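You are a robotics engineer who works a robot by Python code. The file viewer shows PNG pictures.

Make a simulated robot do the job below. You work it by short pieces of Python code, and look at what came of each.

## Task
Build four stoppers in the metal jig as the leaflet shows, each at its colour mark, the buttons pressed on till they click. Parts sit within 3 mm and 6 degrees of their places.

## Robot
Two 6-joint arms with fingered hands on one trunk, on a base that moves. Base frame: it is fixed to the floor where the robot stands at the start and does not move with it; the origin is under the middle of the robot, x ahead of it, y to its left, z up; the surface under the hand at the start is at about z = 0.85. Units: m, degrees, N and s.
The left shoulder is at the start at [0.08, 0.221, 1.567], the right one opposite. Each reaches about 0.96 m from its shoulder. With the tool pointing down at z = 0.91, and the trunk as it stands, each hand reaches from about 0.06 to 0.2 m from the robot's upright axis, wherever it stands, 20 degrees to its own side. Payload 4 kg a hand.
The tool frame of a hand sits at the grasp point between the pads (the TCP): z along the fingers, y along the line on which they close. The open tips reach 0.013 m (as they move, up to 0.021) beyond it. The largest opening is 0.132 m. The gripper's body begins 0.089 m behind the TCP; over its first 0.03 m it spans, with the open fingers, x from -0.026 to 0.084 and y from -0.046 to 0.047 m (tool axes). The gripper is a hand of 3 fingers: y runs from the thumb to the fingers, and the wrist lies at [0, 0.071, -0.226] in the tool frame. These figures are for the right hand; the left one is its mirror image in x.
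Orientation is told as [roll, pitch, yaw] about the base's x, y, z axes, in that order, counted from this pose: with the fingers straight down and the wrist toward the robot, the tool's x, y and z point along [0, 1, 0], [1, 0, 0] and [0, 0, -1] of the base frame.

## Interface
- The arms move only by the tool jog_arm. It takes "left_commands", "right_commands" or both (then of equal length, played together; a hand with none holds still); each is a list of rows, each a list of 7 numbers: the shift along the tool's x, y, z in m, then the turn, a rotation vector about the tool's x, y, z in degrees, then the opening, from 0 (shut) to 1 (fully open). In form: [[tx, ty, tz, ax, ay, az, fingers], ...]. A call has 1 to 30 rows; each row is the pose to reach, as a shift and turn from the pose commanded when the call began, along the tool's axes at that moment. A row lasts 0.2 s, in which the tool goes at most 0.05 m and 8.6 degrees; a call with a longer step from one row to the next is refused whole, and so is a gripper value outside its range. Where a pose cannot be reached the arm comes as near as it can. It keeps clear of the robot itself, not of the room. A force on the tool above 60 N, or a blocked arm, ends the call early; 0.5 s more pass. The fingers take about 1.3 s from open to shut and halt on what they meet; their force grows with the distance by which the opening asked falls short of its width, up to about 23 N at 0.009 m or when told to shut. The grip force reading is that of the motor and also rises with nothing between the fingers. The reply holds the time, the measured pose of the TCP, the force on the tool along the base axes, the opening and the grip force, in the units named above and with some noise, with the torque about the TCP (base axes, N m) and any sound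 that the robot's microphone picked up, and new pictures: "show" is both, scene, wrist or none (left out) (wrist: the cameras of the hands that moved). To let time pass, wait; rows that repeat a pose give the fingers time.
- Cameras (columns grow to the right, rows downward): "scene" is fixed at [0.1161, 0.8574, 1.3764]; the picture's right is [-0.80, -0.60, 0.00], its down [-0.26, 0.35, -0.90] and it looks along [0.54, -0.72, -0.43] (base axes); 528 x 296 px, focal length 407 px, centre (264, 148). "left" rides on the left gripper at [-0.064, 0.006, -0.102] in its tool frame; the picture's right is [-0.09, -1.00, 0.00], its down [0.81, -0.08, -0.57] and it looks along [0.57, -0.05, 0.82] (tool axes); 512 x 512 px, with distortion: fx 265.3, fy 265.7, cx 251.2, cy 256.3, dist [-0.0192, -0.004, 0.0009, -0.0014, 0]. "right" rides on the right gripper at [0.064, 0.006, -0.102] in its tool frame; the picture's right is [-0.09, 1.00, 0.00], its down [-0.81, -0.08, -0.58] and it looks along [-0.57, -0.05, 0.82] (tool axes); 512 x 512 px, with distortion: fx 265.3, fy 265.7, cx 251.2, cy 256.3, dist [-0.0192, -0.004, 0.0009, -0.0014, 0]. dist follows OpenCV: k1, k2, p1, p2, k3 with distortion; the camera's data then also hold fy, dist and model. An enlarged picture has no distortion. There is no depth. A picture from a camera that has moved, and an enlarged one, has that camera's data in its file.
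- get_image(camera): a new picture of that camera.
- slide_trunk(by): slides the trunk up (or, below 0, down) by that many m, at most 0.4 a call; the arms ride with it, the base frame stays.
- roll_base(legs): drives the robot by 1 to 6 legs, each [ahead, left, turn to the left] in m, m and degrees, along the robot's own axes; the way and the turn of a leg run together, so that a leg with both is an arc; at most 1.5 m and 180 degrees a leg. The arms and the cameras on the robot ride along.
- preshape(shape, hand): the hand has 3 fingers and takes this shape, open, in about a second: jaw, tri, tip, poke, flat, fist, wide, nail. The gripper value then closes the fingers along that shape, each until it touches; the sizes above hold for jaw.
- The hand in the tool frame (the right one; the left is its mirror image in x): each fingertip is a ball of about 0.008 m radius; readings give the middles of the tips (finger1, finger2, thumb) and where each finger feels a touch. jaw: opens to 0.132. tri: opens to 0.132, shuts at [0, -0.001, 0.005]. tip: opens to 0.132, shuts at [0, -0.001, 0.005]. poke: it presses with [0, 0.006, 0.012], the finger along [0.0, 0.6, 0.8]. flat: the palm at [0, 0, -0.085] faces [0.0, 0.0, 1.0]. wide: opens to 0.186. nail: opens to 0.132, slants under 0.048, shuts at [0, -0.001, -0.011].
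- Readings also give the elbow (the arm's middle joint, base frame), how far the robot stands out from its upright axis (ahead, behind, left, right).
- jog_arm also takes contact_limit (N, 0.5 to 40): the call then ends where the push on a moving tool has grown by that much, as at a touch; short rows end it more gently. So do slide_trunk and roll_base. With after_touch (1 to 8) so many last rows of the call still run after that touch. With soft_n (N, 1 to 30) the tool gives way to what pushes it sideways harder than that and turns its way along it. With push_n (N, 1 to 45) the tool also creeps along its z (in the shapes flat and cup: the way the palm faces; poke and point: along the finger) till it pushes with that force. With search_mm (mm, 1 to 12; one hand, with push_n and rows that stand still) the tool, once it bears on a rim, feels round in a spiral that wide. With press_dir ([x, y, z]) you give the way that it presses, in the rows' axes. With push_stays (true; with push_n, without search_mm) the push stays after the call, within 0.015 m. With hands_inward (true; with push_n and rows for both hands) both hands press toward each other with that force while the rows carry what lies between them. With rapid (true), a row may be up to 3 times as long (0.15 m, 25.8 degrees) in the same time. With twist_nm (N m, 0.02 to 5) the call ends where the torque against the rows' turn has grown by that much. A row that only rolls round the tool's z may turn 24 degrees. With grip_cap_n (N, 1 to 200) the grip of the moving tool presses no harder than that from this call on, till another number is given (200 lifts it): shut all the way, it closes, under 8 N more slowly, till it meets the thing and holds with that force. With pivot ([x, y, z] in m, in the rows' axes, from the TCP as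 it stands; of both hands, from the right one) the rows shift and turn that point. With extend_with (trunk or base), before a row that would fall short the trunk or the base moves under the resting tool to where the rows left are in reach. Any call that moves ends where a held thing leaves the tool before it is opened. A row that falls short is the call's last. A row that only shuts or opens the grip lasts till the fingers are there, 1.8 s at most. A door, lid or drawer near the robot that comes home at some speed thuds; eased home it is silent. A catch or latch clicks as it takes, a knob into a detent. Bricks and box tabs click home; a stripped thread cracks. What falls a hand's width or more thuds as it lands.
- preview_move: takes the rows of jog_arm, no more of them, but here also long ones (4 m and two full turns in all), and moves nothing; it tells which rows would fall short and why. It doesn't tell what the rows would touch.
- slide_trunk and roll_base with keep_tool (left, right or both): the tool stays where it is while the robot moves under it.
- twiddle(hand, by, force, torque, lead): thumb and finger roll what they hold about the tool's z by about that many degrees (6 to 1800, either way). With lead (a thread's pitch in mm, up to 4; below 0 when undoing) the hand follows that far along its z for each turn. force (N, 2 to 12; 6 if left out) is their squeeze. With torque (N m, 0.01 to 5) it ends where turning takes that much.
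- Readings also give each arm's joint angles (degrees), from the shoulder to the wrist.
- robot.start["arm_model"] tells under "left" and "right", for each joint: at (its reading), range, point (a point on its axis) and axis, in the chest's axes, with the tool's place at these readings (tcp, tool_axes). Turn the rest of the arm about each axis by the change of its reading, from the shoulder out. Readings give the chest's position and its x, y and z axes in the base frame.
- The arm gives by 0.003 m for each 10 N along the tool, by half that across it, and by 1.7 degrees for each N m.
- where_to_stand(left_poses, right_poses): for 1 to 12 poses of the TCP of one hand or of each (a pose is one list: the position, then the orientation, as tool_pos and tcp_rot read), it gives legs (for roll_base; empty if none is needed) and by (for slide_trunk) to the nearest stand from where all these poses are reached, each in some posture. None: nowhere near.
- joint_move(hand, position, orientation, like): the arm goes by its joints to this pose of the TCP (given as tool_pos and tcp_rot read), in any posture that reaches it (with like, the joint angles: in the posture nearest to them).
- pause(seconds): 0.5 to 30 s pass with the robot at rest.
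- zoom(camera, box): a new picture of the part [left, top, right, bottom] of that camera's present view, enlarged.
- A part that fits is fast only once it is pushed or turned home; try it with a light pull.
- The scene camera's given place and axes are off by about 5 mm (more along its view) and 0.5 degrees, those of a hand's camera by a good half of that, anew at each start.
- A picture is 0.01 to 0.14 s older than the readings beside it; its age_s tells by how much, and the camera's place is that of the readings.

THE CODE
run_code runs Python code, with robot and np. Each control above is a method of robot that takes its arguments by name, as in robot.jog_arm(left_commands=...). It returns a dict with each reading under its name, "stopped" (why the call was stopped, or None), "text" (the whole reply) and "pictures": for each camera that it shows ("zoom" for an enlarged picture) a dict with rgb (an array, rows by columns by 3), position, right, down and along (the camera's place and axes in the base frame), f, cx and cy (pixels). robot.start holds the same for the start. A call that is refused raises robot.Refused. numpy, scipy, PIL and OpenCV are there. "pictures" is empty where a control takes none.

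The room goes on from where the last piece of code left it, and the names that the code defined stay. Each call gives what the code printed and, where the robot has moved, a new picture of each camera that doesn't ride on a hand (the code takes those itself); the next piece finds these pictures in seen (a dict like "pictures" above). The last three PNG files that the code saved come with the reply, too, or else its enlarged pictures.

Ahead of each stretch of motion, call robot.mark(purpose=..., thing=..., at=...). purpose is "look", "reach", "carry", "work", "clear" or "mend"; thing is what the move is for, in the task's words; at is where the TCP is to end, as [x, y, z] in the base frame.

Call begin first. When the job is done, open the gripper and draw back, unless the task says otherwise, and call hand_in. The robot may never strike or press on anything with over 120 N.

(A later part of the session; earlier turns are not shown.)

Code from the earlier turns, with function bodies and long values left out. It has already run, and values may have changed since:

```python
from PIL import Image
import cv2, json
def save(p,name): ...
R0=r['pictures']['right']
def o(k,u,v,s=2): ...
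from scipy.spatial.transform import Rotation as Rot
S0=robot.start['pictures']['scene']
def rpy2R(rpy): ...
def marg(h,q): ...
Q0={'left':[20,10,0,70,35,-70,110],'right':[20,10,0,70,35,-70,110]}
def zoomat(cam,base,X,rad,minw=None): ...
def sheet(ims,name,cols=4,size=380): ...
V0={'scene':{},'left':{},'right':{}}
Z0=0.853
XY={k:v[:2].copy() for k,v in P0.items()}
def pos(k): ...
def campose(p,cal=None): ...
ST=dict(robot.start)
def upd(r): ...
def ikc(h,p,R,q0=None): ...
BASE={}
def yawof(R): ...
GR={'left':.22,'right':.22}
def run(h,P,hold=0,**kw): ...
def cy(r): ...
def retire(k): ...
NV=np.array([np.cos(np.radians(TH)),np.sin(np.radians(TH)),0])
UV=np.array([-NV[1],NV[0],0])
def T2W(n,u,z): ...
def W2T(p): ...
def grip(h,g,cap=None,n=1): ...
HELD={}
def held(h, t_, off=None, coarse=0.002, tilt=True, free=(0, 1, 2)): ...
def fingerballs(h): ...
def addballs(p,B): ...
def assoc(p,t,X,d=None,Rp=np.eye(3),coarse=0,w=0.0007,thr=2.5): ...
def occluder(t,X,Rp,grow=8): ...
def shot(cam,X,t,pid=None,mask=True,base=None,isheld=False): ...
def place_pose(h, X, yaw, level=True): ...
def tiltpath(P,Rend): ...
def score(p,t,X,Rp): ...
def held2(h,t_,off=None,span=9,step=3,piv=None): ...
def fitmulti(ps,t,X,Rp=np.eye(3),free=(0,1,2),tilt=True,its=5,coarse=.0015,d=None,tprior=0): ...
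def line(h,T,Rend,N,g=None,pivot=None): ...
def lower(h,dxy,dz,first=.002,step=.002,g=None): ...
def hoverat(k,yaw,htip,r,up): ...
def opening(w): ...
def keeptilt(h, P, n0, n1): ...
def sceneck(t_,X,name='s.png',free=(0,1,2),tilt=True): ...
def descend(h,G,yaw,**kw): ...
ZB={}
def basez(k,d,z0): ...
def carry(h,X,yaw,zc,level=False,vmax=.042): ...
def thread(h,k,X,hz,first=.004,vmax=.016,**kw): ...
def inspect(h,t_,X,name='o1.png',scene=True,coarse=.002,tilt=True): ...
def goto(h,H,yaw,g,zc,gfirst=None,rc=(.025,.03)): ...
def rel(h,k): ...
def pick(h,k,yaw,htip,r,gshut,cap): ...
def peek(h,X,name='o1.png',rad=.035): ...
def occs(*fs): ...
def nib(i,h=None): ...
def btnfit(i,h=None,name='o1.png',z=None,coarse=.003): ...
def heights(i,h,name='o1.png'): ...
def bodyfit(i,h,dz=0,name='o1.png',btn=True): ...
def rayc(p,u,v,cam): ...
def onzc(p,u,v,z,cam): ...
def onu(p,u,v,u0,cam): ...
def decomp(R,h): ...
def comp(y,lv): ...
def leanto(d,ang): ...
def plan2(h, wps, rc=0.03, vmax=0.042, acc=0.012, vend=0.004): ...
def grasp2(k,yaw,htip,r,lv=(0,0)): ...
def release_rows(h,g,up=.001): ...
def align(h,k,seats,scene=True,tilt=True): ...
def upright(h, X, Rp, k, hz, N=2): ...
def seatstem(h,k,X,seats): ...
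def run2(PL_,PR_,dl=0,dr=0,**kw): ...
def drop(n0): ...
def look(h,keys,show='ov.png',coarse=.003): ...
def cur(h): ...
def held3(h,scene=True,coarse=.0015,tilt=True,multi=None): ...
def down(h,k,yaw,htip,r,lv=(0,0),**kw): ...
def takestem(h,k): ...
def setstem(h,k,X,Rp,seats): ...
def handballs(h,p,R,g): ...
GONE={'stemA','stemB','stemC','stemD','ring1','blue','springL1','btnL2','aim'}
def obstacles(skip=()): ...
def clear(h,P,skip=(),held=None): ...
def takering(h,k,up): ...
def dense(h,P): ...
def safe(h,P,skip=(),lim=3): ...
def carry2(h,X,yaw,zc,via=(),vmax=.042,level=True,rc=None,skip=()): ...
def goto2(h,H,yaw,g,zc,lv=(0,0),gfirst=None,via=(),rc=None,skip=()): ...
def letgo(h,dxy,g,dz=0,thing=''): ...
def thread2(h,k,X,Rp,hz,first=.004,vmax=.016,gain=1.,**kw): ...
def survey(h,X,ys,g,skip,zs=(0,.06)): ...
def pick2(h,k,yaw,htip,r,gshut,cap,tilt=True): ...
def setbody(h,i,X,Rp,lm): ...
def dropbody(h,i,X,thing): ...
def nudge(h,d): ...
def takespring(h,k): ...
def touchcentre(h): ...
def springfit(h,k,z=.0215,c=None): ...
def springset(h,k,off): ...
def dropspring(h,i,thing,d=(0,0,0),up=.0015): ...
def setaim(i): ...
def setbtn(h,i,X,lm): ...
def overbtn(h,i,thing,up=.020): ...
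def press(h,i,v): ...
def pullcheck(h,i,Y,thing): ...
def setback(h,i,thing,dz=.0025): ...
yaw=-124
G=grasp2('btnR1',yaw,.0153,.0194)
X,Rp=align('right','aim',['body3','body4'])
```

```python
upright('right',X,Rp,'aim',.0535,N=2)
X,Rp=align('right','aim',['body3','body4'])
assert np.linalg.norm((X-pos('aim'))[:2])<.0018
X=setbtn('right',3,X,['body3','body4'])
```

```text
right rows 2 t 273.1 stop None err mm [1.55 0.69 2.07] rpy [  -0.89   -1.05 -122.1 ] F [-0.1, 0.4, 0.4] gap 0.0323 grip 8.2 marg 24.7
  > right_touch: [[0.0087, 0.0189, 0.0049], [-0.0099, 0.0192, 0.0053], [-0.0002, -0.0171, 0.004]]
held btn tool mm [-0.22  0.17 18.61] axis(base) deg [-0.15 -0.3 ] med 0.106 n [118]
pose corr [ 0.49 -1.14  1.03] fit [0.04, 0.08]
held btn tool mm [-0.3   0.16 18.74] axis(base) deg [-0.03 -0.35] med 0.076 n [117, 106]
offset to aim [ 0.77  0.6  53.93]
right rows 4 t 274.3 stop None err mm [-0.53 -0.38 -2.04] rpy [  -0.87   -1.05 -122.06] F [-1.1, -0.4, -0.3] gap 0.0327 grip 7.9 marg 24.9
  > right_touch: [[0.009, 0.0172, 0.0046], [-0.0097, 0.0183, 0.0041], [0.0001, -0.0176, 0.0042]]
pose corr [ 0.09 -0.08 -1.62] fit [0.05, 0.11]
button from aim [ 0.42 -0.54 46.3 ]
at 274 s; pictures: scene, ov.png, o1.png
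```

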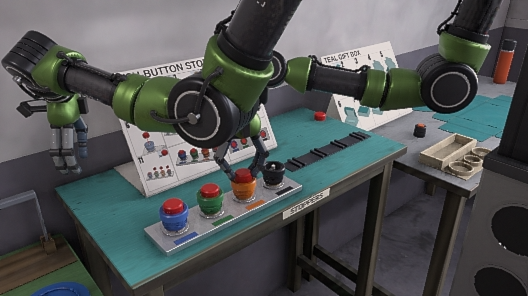

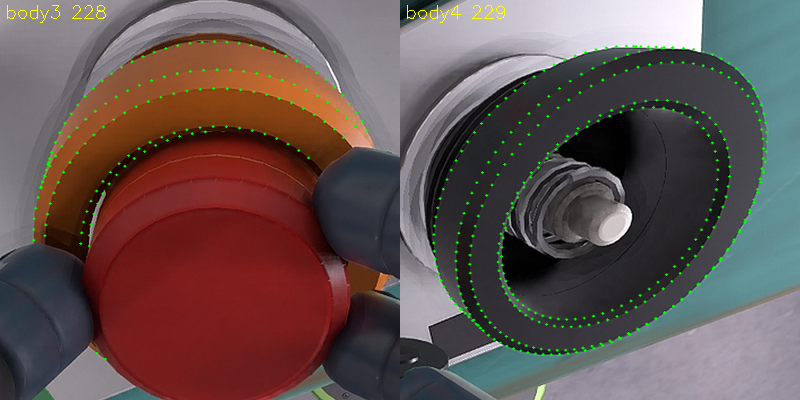

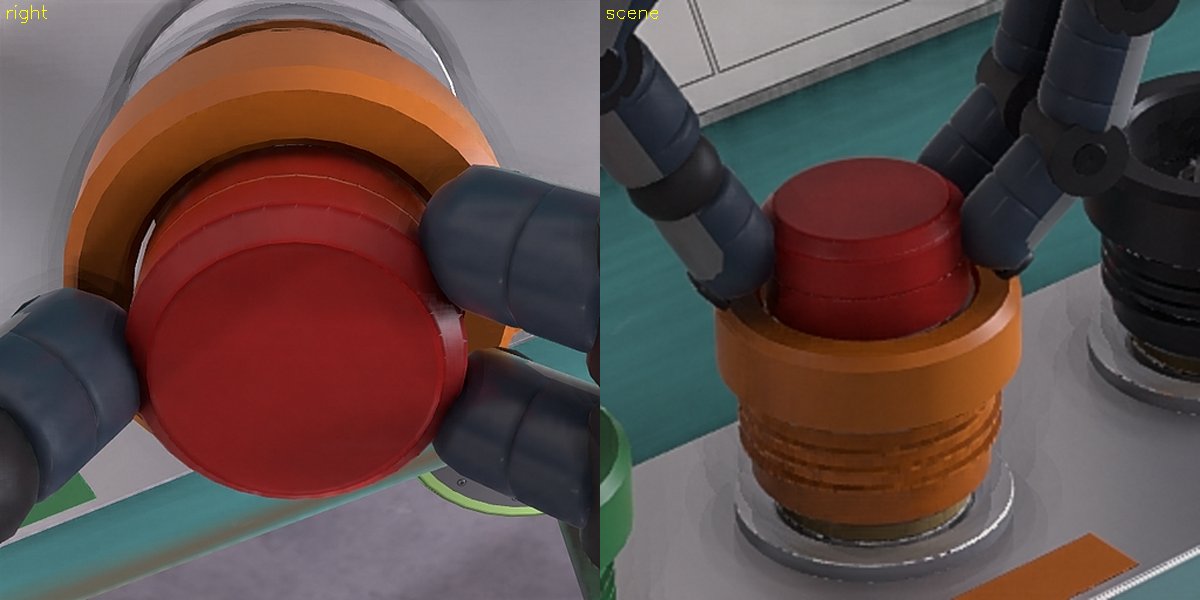

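```python
Y,v=overbtn('right',3,'third button')
e=Y-pos('seat3');assert .0415<e[2]<.0445 and np.linalg.norm(e[:2])<.002 and abs(v[0])<.003 and abs(v[1]-.002)<.003
Y=press('right',3,v)
```

```text
right rows 5 t 278.2 stop None err mm [ 0.84  0.52 -0.23] rpy [  -0.83   -1.09 -122.09] F [-0.3, 0.4, 1.0] gap 0.0041 grip 0.0 marg 23.9
[[0.012, 0.0106, 0.0053], [-0.0119, 0.0101, 0.0051], [0.0002, -0.0101, 0.004]]
pose corr [ 1.03 -0.5  -0.55] fit [0.04, 0.06]
button 3 from seat mm [ 0.21  1.2  42.89] tilt [ 1.3 -0.8] med 0.084 [52, 77]
top in tool [0.0001 0.0008 0.0206]
right rows 12 t 281.0 stop stopped in row 12 (right hand): the force on the tool changed by as much as was asked; the commanded pose now lies on the row's line, as far along as the tool got err mm [ 1.67  0.98 14.54] rpy [  -0.66   -0.51 -122.18] F [-0.9, -0.5, 4.2] gap 0.004 grip 0.1 marg 24.2
  > right_touch: [[0.0104, 0.0077, 0.0137], [-0.0107, 0.0076, 0.0141], [-0.0012, -0.0121, 0.0151]]
  > heard: snap
pose corr [ 0.41 -0.27  0.21] fit [0.06]
button 3 from seat mm [-0.19 -1.74 45.47] tilt [-0.  10.5] med 0.052 [23, 25]
at 281 s; pictures: scene, o1.png
```

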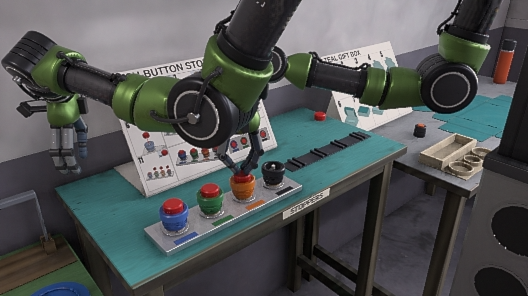

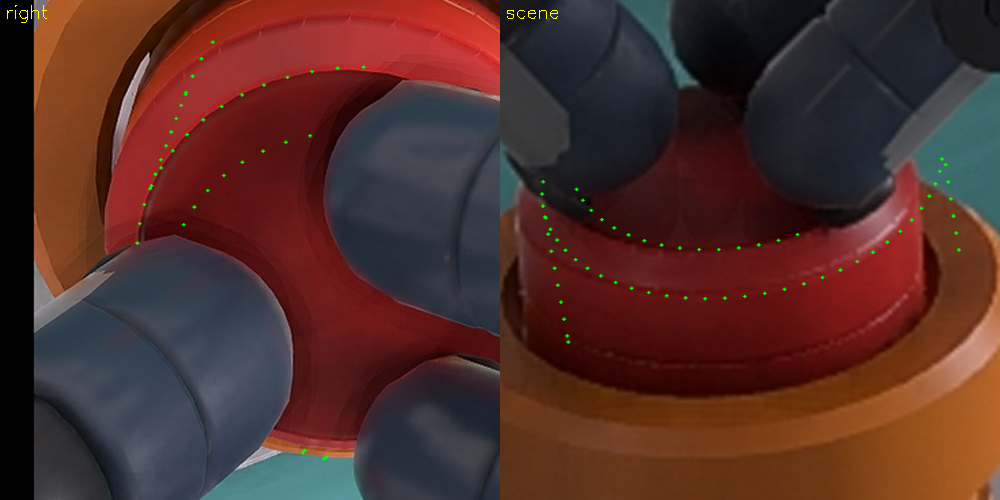

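```python
def pullcheck(h,i,Y,thing):
    t,R=cur(h);k='btn%d'%i;XY[k]=Y[:2].copy();ZB[k]=.0417;y=yawof(R);R=rpy2R([0,0,y])@Rot.from_rotvec([-1.2,0,0],degrees=True).as_matrix()
    if (R@[0,-1,0])[2]>0: R=rpy2R([0,0,y])@Rot.from_rotvec([1.2,0,0],degrees=True).as_matrix()   # thumb side a little lower
    G=pos(k)+[0,0,.0187]-R@np.array([0,.0003,.0047]);o_=opening(.047)
    robot.mark(purpose='work',thing=thing,at=G.tolist())
    U=np.r_[G[:2],t[2]+.003]
    run(h,[(U,R,GR[h]),(U,R,o_),(G+[0,0,.007],R,o_),(G+[0,0,.002],R,o_),(G,R,o_)])
    retire('body%d'%i);look(h,['body%d'%i,'body%d'%(i+1 if i<4 else 3)],show=None)
    Yb=btnfit(i,h,z=.0417,coarse=.0015);XY[k]=Yb[:2].copy();t,R=cur(h);v=R.T@(pos(k)+[0,0,.018]-t);print('grip point in tool',v*1000)
    assert abs((Yb-pos('seat%d'%i))[2]-.0417)<.0008
    b=[float(v[0])*.8,float(v[1]-.0002)*.8,float(v[2]-.0046),0,0,0]
    rows=[b+[o_],b+[o_],b+[.15]] if np.linalg.norm(b[:3])>.0008 else [[0,0,0,0,0,0,.15]]
    r=upd(robot.jog_arm(**{h+'_commands':rows},grip_cap_n=6));GR[h]=.15;print('gap',ST[h+'_finger_gap'],[l for l in r['text'].split('\n') if 'touch' in l or 'heard' in l])
    im0=heights(i,h)
    r=upd(robot.jog_arm(**{h+'_commands':[[0,0,-.0012,0,0,0,.15],[0,0,-.0025,0,0,0,.15]]}));print(ST[h+'_wrist_force'],[l for l in r['text'].split('\n') if 'heard' in l])
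    im1=heights(i,h);sheet([('before',im0),('pulled',im1)],'o2.png',2,600)
    retire('body%d'%i);look(h,['body%d'%(i+1 if i<4 else 3),'seat%d'%i],show=None);return bodyfit(i,h,.002)
Yb,Rp=pullcheck('right',3,pos('body3'),'third button')
```

```text
right rows 5 t 282.9 stop None err mm [-2.72 -1.77 -1.8 ] rpy [  -0.23   -1.75 -122.24] F [-0.3, 0.0, 0.1] gap 0.0475 grip 0.1 marg 24.0
pose corr [-0.15  0.19 -1.04] fit [0.05, 0.06]
button 3 from seat mm [ 0.07  0.51 41.64] tilt [ 1.  -0.6] med 0.078 [119, 104]
grip point in tool [ 0.7678 -1.6882  4.7284]
gap 0.0315 ['right_touch: [[0.009, 0.0186, 0.0052], [-0.0084, 0.0179, 0.0061], [-0.0001, -0.0181, 0.0055]]']
body z off mm 0.07 0.128
[0.2, 0.2, -0.9] []
body z off mm 1.85 0.134
pose corr [0.82 0.36 0.51] fit [0.06, 0.06]
body 3 from seat mm [ 1.07  0.82 10.37] tilt [-0.7 -0.8] med 0.04
at 285 s; pictures: scene, o2.png, o1.png
```

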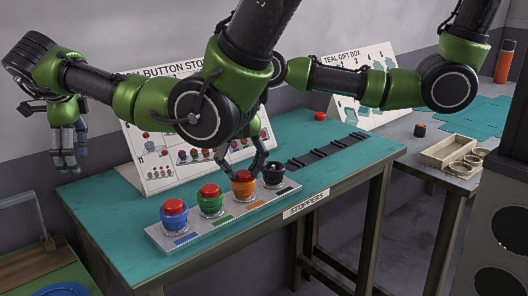

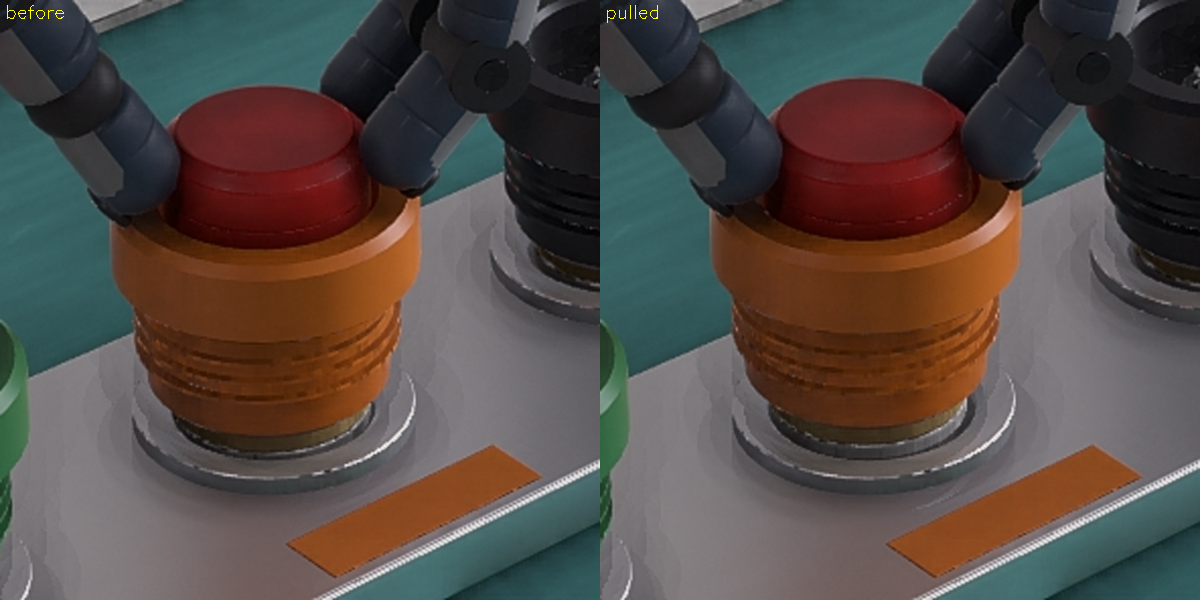

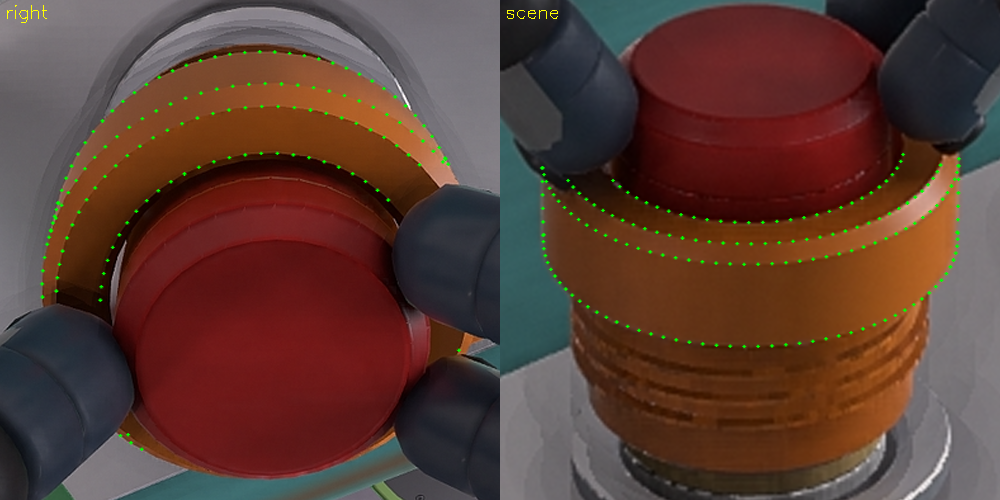

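```python
setback('right',3,'orange stopper',.0028)
def rayd(p,u,v,cam):
    K=np.array([[p['f'],0,p['cx']],[0,p['fy'],p['cy']],[0,0,1]]);xy=cv2.undistortPoints(np.array([[[u,v]]],float),K,np.array(p['dist']))[0,0];p['cam']=cam;C,M=campose(p);d=M@np.r_[xy,1];return C,d/np.linalg.norm(d)
def tri2(*rs):
    A=sum(np.eye(3)-np.outer(d,d) for o_,d in rs);b=sum((np.eye(3)-np.outer(d,d))@o_ for o_,d in rs);X=np.linalg.solve(A,b);return X,[np.linalg.norm(np.cross(X-o_,d)) for o_,d in rs]
X1,e1=tri2(rayc(*o('g',289,148),'scene'),rayd(R0,232,389,'right'));print('top corner',W2T(X1),e1)
C,d1=rayc(*o('g',289,148),'scene');C,d2=rayc(*o('g',513,535),'scene');nrm=np.cross(d1,d2)
o_,d=rayd(R0,247,284,'right');X2=o_+d*((C-o_)@nrm)/(d@nrm);print('lower edge point',W2T(X2))
print(W2T(pos('btnR2')))
```

```text
right rows 2 t 286.1 stop None err mm [-0.82  0.85 -0.15] rpy [  -0.14   -1.71 -122.18] F [-0.3, 0.4, 0.9] gap 0.0323 grip 6.0 marg 24.8
  > right_touch: [[0.0085, 0.0188, 0.0063], [-0.0094, 0.0177, 0.0058], [0.0005, -0.0188, 0.0044]]
right t 287.3 stop None F [-0.7, -0.1, -0.1] gap 0.0448 grip 0.1 tips [[0.0119, 0.0311, 0.0047], [-0.0119, 0.0309, 0.0058], [-0.0001, -0.0308, 0.0046]]
pose corr [0.35 0.75 0.47] fit [0.06, 0.05]
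body 3 from seat mm [-0.26  0.03  8.63] tilt [0.  0.1] med 0.045
button 3 from seat mm [-0.68  0.09 41.69] tilt [ 0.8 -0.4] med 0.075 [118, 102]
top corner [ 0.682  -0.0123  1.1075] [np.float64(0.0035054168941603603), np.float64(0.0035054168941602644)]
lower edge point [0.6062 0.8681 2.0653]
[ 0.7873 -0.1483  0.8499]
at 287 s; pictures: scene, o2.png, o1.png
```

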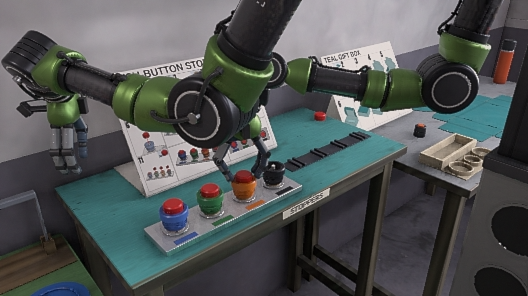

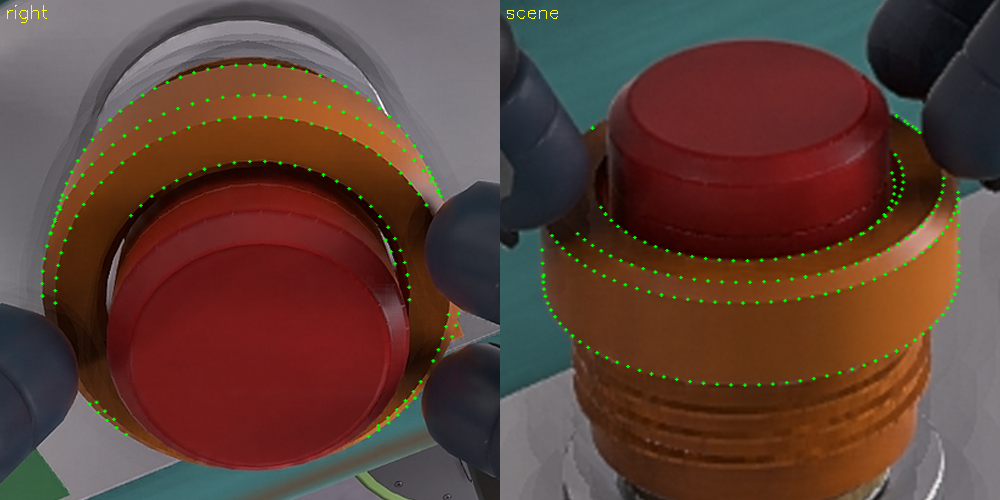

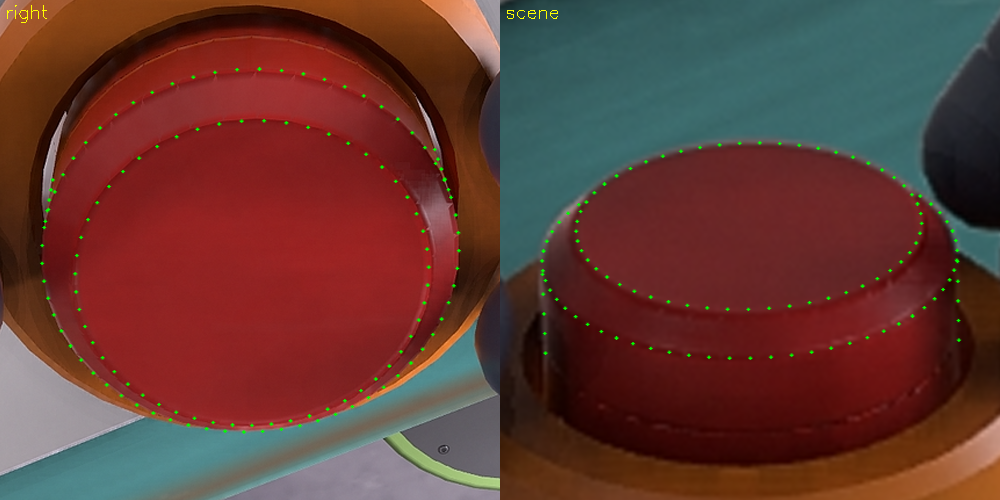

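```python
for uvp in((265,288),(300,328),(355,392)):
    o_,d=rayd(R0,*uvp,'right');X2=o_+d*((C-o_)@nrm)/(d@nrm);print(W2T(X2))
p=V0['right']['btnR2']
im=Image.fromarray(R0['rgb'][260:460,200:400]).resize((800,800),Image.LANCZOS);im.save('o1.png')
print([W2T(onu(*o('g',u,v),uu,'scene')) for u,v in((289,148),(513,535)) for uu in(-.24,-.26,-.28)])
```

```text
[0.6166 0.392  1.5135]
[0.2119 1.3879 2.2809]
[ 0.9347 -0.4035  0.8952]
[array([ 0.8796, -0.24  ,  1.0326]), array([ 0.8968, -0.26  ,  1.0263]), array([ 0.9139, -0.28  ,  1.02  ]), array([ 0.6717, -0.24  ,  0.8225]), array([ 0.6851, -0.26  ,  0.8124]), array([ 0.6985, -0.28  ,  0.8023])]
at 287 s; pictures: o1.png
```

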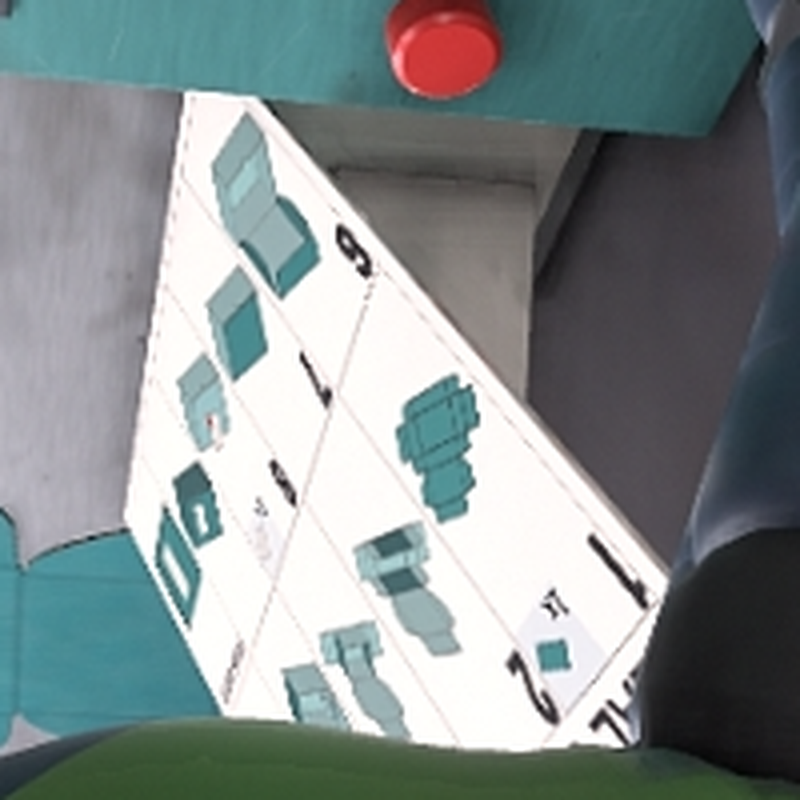

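```python
for nm,a,b in(('1',(323,203),(354.5,402.5)),('6',(390,398),(288.5,322.5)),('2',(407,185),(332.5,432.5)),('7',(466,372),(278.5,355))):
    X1,e1=tri2(rayc(*o('g',*a),'scene'),rayd(R0,*b,'right'));print(nm,W2T(X1),np.round(e1,4))
```

```text
1 [ 0.8323 -0.2214  1.0082] [0.0004 0.0004]
6 [ 0.7683 -0.2258  0.8916] [0.0005 0.0005]
2 [ 0.8336 -0.3094  1.0054] [0.0001 0.0001]
7 [ 0.7677 -0.3061  0.8918] [0.0004 0.0004]
at 287 s; pictures: none, as the robot has not moved
```

```python
def clear(h,P,skip=(),held=None):
    O=obstacles(skip);out={}
    for p,R,g in P:
        C,r=handballs(h,p,R,g)
        if HELD.get(h):
            t_,off,Rt=HELD[h];rr={'stem':.019,'ring':.019,'body':.026,'btn':.0195,'spring':.009}[t_];a=np.arange(12)*np.pi/6
            C=np.vstack([C,p+R@off+np.stack([rr*np.cos(a),rr*np.sin(a),0*a],1)]);r=np.r_[r,np.zeros(12)]
        for k,X,R_,z0,z1 in O:
            d=np.hypot(np.maximum(np.linalg.norm(C[:,:2]-X[:2],axis=1)-R_,0),np.maximum(np.maximum(X[2]+z0-C[:,2],C[:,2]-X[2]-z1),0))-r;out[k]=min(out.get(k,9),d.min())
        for nm,(u0,u1,n0,zb) in(('leaflet',(.111,.534,.721,Z0)),('gift',(-.65,-.205,.705,.78))):
            n=C@NV-n0;u=C@UV;z=C[:,2]-zb;s=np.clip(n*.485+z*.874,0,.315);d2=np.hypot(n-s*.485,z-s*.874)
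            d=np.hypot(d2,np.maximum(np.maximum(u0-u,u-u1),0))-r;out[nm]=min(out.get(nm,9),d.min())
    return {k:round(v*1000) for k,v in sorted(out.items(),key=lambda x:x[1])[:3]}
res=[]
for y in(-130,-140,-150,-160,-170,-175,-180,-185):
    for ly in(0,6,10,14):
        for lx in(-3,0,3):
            R=rpy2R([0,0,y-12]);R=R@Rot.from_rotvec([lx,ly,0],degrees=True).as_matrix()
            G=pos('btnR2')+[0,0,.0135]-R@np.array([0,.0005,.0047]);o_=[ikc('right',G+[0,0,z],R,Q0['right']) for z in(0,.05)]
            if max(e for q,e in o_)>0: continue
            c=clear('right',[(G+[0,0,z],R,.4) for z in(0,.02,.04,.06)],['btnR2'])
            res.append((c.get('gift',99),y,ly,lx,int(min(marg('right',q)[0] for q,e in o_)),W2T(-R[:,2]).round(2).tolist()))
for r_ in sorted(res,reverse=True)[:14]: print(r_)
print([r_ for r_ in res if r_[2]==0 and r_[3]==0])
```

```text
(25, -185, 14, 3, 2, [-0.03, 0.25, 0.97])
(22, -180, 14, 3, 12, [-0.05, 0.24, 0.97])
(21, -185, 10, 3, 6, [-0.04, 0.18, 0.98])
(20, -185, 14, 0, 1, [0.02, 0.24, 0.97])
(19, -175, 14, 3, 21, [-0.07, 0.24, 0.97])
(18, -185, 6, 3, 9, [-0.04, 0.11, 0.99])
(17, -180, 14, 0, 11, [0.0, 0.24, 0.97])
(17, -180, 10, 3, 15, [-0.05, 0.17, 0.98])
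(16, -170, 14, 3, 29, [-0.09, 0.23, 0.97])
(16, -185, 10, 0, 5, [0.02, 0.17, 0.98])
(15, -185, 14, -3, 0, [0.07, 0.24, 0.97])
(15, -185, 0, 3, 13, [-0.05, 0.0, 1.0])
(14, -175, 14, 0, 19, [-0.02, 0.24, 0.97])
(14, -180, 6, 3, 17, [-0.05, 0.1, 0.99])
[(-12, -130, 0, 0, 19, [0.0, 0.0, 1.0]), (-19, -140, 0, 0, 30, [0.0, 0.0, 1.0]), (-20, -150, 0, 0, 37, [0.0, 0.0, 1.0]), (-14, -160, 0, 0, 41, [0.0, 0.0, 1.0]), (-5, -170, 0, 0, 32, [0.0, 0.0, 1.0]), (0, -175, 0, 0, 25, [0.0, 0.0, 1.0]), (6, -180, 0, 0, 18, [0.0, 0.0, 1.0]), (11, -185, 0, 0, 11, [0.0, 0.0, 1.0])]
at 287 s; pictures: none, as the robot has not moved
```

```python
Rg=rpy2R([0,0,-195])@Rot.from_rotvec([1.5,6.5,0],degrees=True).as_matrix();yaw,LV=decomp(Rg,'right');print(yaw,LV)
G=grasp2('btnR2',yaw,.0150,.0194,LV);print(clear('right',[(G+[0,0,z],Rg,.4) for z in(0,.02,.04)],['btnR2']))
robot.mark(purpose='reach',thing='fourth button',at=G.tolist())
goto2('right',G+[0,0,.032],yaw,opening(.053),Z0+.108,lv=LV,skip=['stem3','body3','btn3'],via=[(T2W(.69,-.075,Z0+.10),-182,opening(.053),LV*.8)],rc=[.012,.08,.025])
look('right',['btnR2'],coarse=.005);rel('right','btnR2');save(BASE['right'],'r.png')
t,R=cur('right');p=zoomat('scene',S0,t+[0,0,.07],.13);Image.fromarray(p['rgb']).resize((1056,592),Image.LANCZOS).save('s.png')
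```

```text
-194.99999999999997 [-6.6667  0.2334]
{'gift': 14, 'leaflet': 196, 'body4': 373}
clearance {'btnR2': 20, 'body4': 24, 'btn2': 25}
right rows 20 t 292.3 stop None err mm [-0.28  1.74 -2.58] rpy [  6.28   1.65 165.18] F [0.4, -0.8, 0.5] gap 0.0523 grip 0.0 marg 11.3
pose corr [0.57 1.37 0.24] fit [0.06]
btnR2 in tool mm [-2.32  1.16 49.62]
at 292 s; pictures: scene, ov.png, r.png, s.png
```

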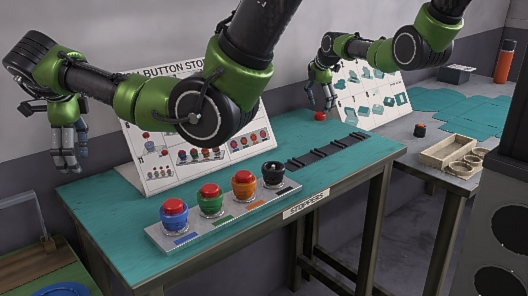

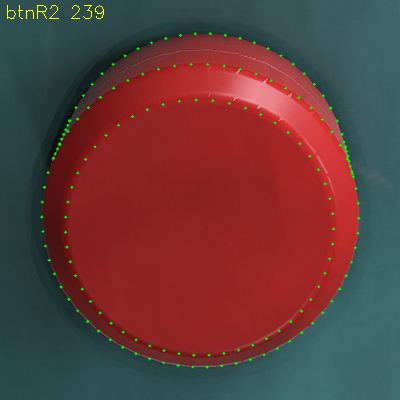

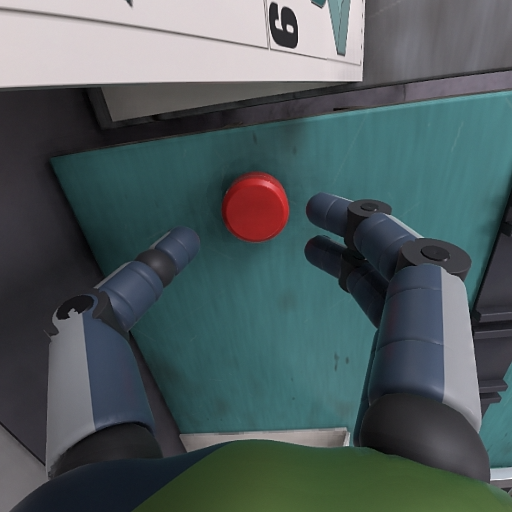

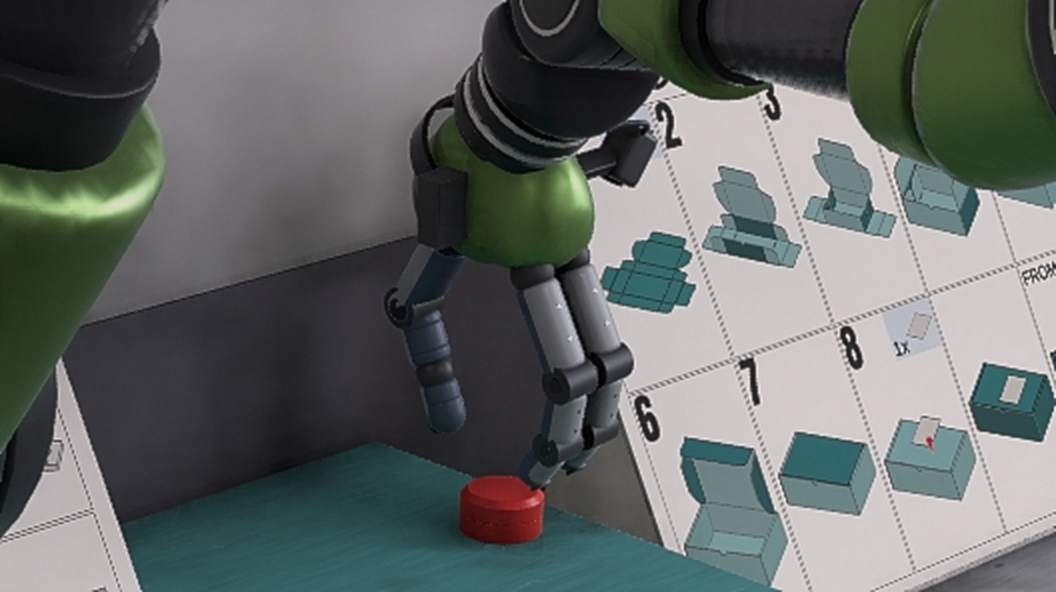

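```python
import inspect as _ins
print(yaw,LV,G, cur('right')[0], pos('btnR2'))
```

```text
-194.99999999999997 [-6.6667  0.2334] [ 0.7401 -0.3084  0.8696] [ 0.7397 -0.3058  0.8998] [ 0.7391 -0.3089  0.8502]
at 292 s; pictures: none, as the robot has not moved
```

```python
robot.mark(purpose='reach',thing='fourth button',at=[float(v) for v in G])
r=down('right','btnR2',yaw,.015,.0194,lv=LV,contact_limit=5)
print(r['stopped'] if isinstance(r,dict) else r)
look('right',['btnR2'])
print(rel('right','btnR2'))
```

```text
right rows 4 t 294.1 stop None err mm [1.58 3.47 1.1 ] rpy [  6.5    1.17 165.21] F [-0.5, -0.7, -0.1] gap 0.0523 grip 0.0 marg 12.4
None
pose corr [ 0.09 -0.55 -1.15] fit [0.08]
btnR2 in tool mm [-0.28  1.9  21.33]
[-0.0003  0.0019  0.0213]
at 294 s; pictures: scene, ov.png
```

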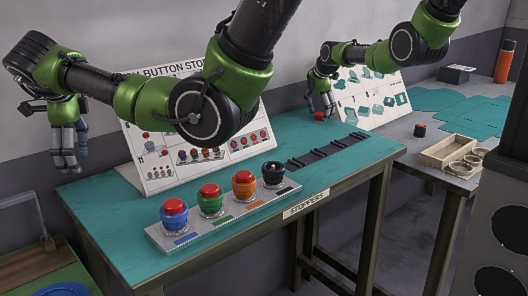

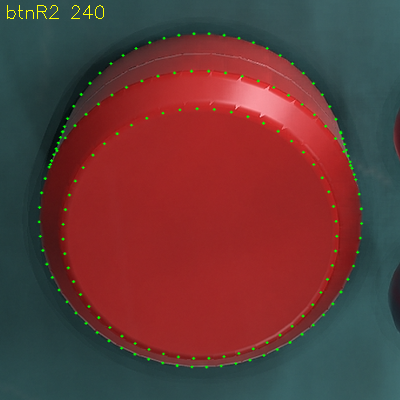

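```python
r=grip('right',.15,8)
t,R=cur('right');HELD['right']=('btn',R.T@(pos('btnR2')-t),R.T)
print(HELD['right'][1]*1e3)
print(held3('right',coarse=.003))
```

```text
right t 295.1 stop None F [-0.7, -0.3, -0.3] gap 0.034 grip 8.2 tips [[0.0119, 0.0242, 0.005], [-0.0112, 0.0227, 0.0048], [-0.0007, -0.0253, 0.0025]]
  > right_touch: [[0.0097, 0.0191, 0.005], [-0.0088, 0.0186, 0.0053], [0.0013, -0.0185, 0.0053]]
[-0.036   2.0075 21.0342]
held btn tool mm [-0.83  0.55 20.85] axis(base) deg [-0.13 -1.05] med 0.073 n [119]
(array([ 0.7409, -0.3084,  0.8501]), array([[ 1.    ,  0.    , -0.0023],
       [-0.    ,  0.9998, -0.0183],
       [ 0.0023,  0.0183,  0.9998]]), [('right', array([[[ 50,  86,  88],
        [ 49,  85,  88],
        [ 50,  85,  87],
        ...,
        [ 65, 105, 109],
        [ 65, 105, 108],
        [ 65, 106, 108]],

       [[ 49,  85,  87],
        [ 48,  84,  86],
        [ 49,  85,  87],
        ...,
        [ 66, 106, 109],
        [ 66, 106, 109],
        [ 65, 105, 108]],

       [[ 48,  85,  86],
        [ 49,  83,  86],
        [ 49,  84,  86],
        ...,
        [ 66, 107, 109],
        [ 66, 107, 109],
        [ 66, 106, 109]],

       ...,

       [[ 44,  77,  79],
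        [ 45,  77,  78],
        [ 46,  78,  79],
        ...,
        [ 69, 114, 117],
        [ 69, 114, 117],
        [ 69, 114, 118]],

       [[ 45,  78,  80],
        [ 46,  78,  79],
        [ 45,  78,  79],
        ...,
        [ 69, 114, 117],
        [ 69, 115, 118],
        [ 70, 115, 118]],

       [[ 45,  78,  80],
        [ 45,  79,  80],
        [ 44,  77,  79],
        ...,
        [ 68, 114, 117],
        [ 70, 115, 118],
        [ 70, 115, 118]]], shape=(500, 500, 3), dtype=uint8))])
at 295 s; pictures: scene, 2008_zoom.png
```

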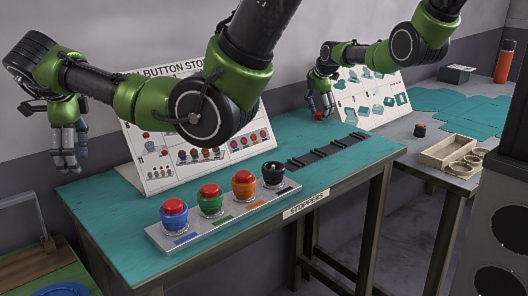

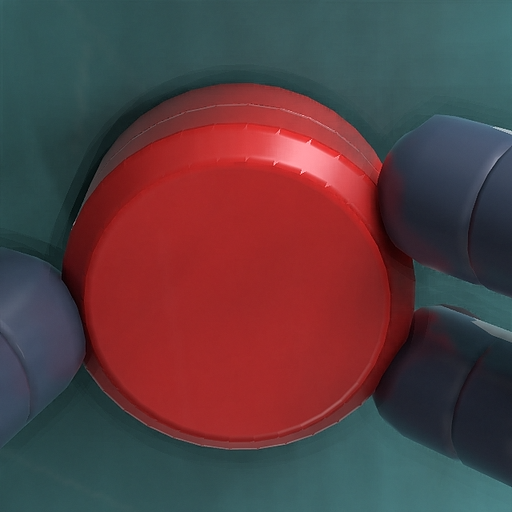

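```python
retire('btnR2');GONE.add('btnR2')
setaim(4)
Xg=pos('aim')+[0,0,.058]
print(Xg, W2T(Xg))
robot.mark(purpose='carry',thing='fourth button',at=[float(v) for v in Xg+[0,0,.021]])
r=carry2('right',Xg,-127,Z0+.108,level=True,via=[(T2W(.69,-.075,Z0+.10),-182,None,None)],rc=[.02,.08,.02])
X,Rp=align('right','aim',['body4','body3'])
print(X,Rp)
```

```text
[0.6043 0.1591 0.9221] [0.558  0.2813 0.9221]
clearance {'body4': 9, 'stem4': 15, 'gift': 19}
right rows 18 t 299.6 stop None err mm [ 3.47 -1.39  1.42] rpy [   7.75    1.3  -127.19] F [-0.1, 0.0, -0.9] gap 0.0336 grip 8.2 marg 11.0
  > right_touch: [[0.0093, 0.0196, 0.0043], [-0.0078, 0.018, 0.0052], [0.0004, -0.0178, 0.0052]]
held btn tool mm [-0.5   0.45 20.95] axis(base) deg [-0.79  0.31] med 0.08 n [123]
pose corr [ 0.81 -0.37 -0.07] fit [0.03, 0.05]
held btn tool mm [-0.72  0.43 21.39] axis(base) deg [-0.78  0.42] med 0.075 n [122, 92]
offset to aim [ 3.   -1.76 58.24]
[0.6073 0.1573 0.9223] [[ 0.9999  0.     -0.0137]
 [ 0.0001  1.      0.0074]
 [ 0.0137 -0.0074  0.9999]]
at 300 s; pictures: scene, ov.png, o1.png
```

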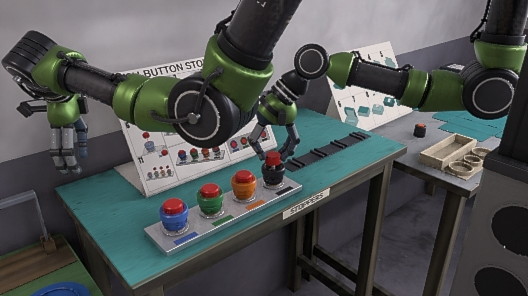

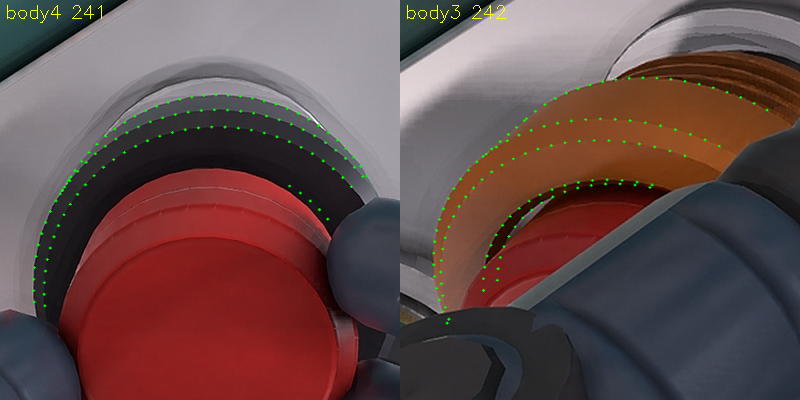

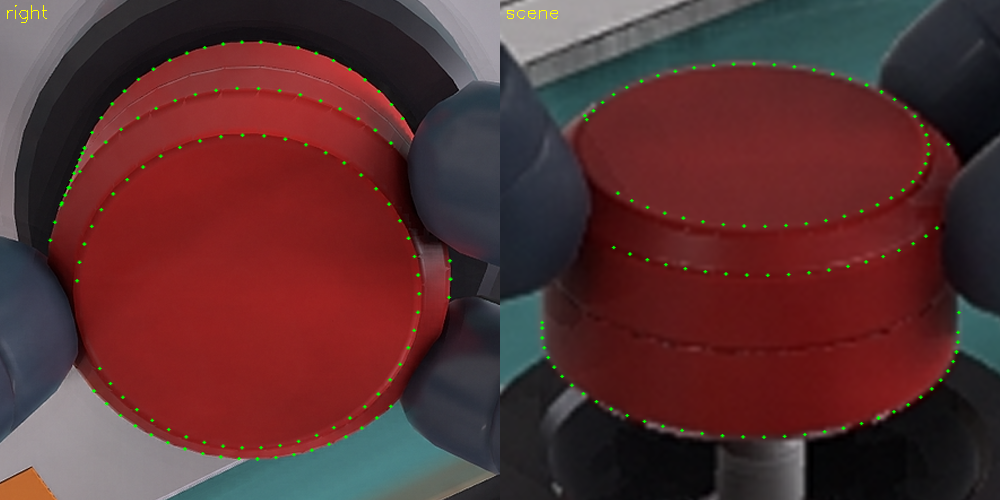

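```python
upright('right',X,Rp,'aim',.0535)
X,Rp=align('right','aim',['body4','body3'])
print(X,Rp)
```

```text
right rows 2 t 300.5 stop None err mm [-0.57 -1.15 -1.9 ] rpy [   6.96    0.89 -127.08] F [-0.4, -1.2, -0.1] gap 0.0336 grip 8.3 marg 28.9
  > right_touch: [[0.0093, 0.0185, 0.0045], [-0.0081, 0.0179, 0.0051], [0.0007, -0.0178, 0.0051]]
held btn tool mm [-0.5   0.48 20.9 ] axis(base) deg [0.24 0.25] med 0.106 n [123]
pose corr [-0.18 -0.02 -0.85] fit [0.06, 0.06]
held btn tool mm [-0.6   0.37 21.16] axis(base) deg [0.01 0.18] med 0.07 n [122, 93]
offset to aim [ 0.14 -0.85 52.7 ]
[0.6044 0.1582 0.9167] [[ 1.      0.      0.0002]
 [-0.      1.      0.0032]
 [-0.0002 -0.0032  1.    ]]
at 300 s; pictures: scene, ov.png, o1.png
```

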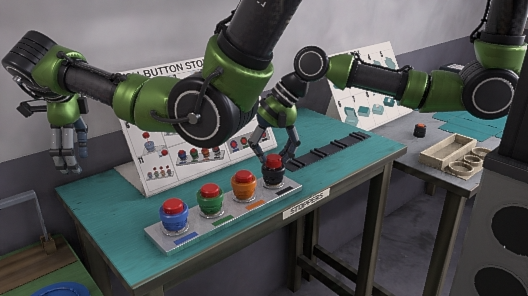

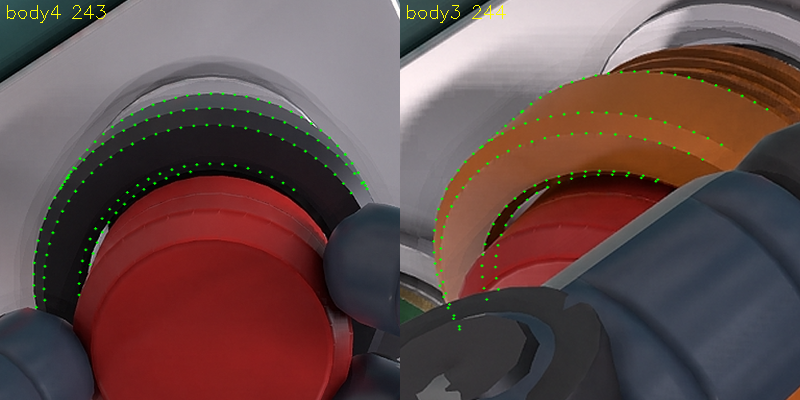

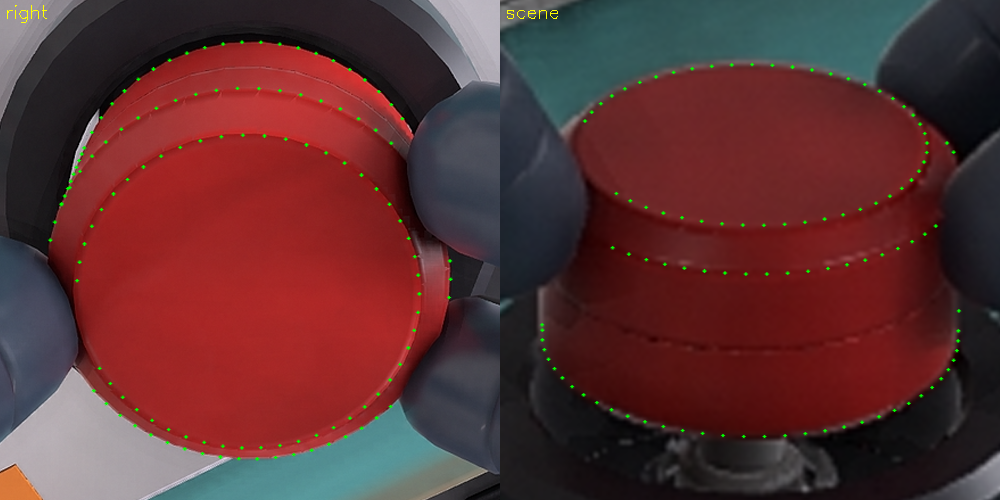

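```python
X=setbtn('right',4,X,['body4','body3'])
print(X)
import dis
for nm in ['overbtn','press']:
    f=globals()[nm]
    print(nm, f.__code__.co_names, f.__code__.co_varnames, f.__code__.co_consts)
```

```text
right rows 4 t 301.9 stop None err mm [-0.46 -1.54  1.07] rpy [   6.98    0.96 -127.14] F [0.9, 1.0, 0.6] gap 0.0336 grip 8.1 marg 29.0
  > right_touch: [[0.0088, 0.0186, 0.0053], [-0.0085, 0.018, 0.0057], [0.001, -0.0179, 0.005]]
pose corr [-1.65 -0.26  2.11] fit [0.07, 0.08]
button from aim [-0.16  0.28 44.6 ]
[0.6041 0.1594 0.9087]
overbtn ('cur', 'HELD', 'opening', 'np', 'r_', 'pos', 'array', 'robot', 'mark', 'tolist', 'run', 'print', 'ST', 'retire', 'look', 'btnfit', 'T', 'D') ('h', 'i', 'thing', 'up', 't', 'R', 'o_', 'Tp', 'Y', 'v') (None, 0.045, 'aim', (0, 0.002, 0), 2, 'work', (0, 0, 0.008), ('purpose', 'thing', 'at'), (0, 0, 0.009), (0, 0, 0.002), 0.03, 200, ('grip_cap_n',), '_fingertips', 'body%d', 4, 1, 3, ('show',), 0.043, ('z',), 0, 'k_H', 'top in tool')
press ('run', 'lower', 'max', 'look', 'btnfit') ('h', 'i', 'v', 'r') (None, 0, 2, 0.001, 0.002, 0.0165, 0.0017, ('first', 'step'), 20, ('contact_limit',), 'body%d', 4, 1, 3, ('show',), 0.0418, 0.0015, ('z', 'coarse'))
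at 302 s; pictures: scene, ov.png, o1.png
```

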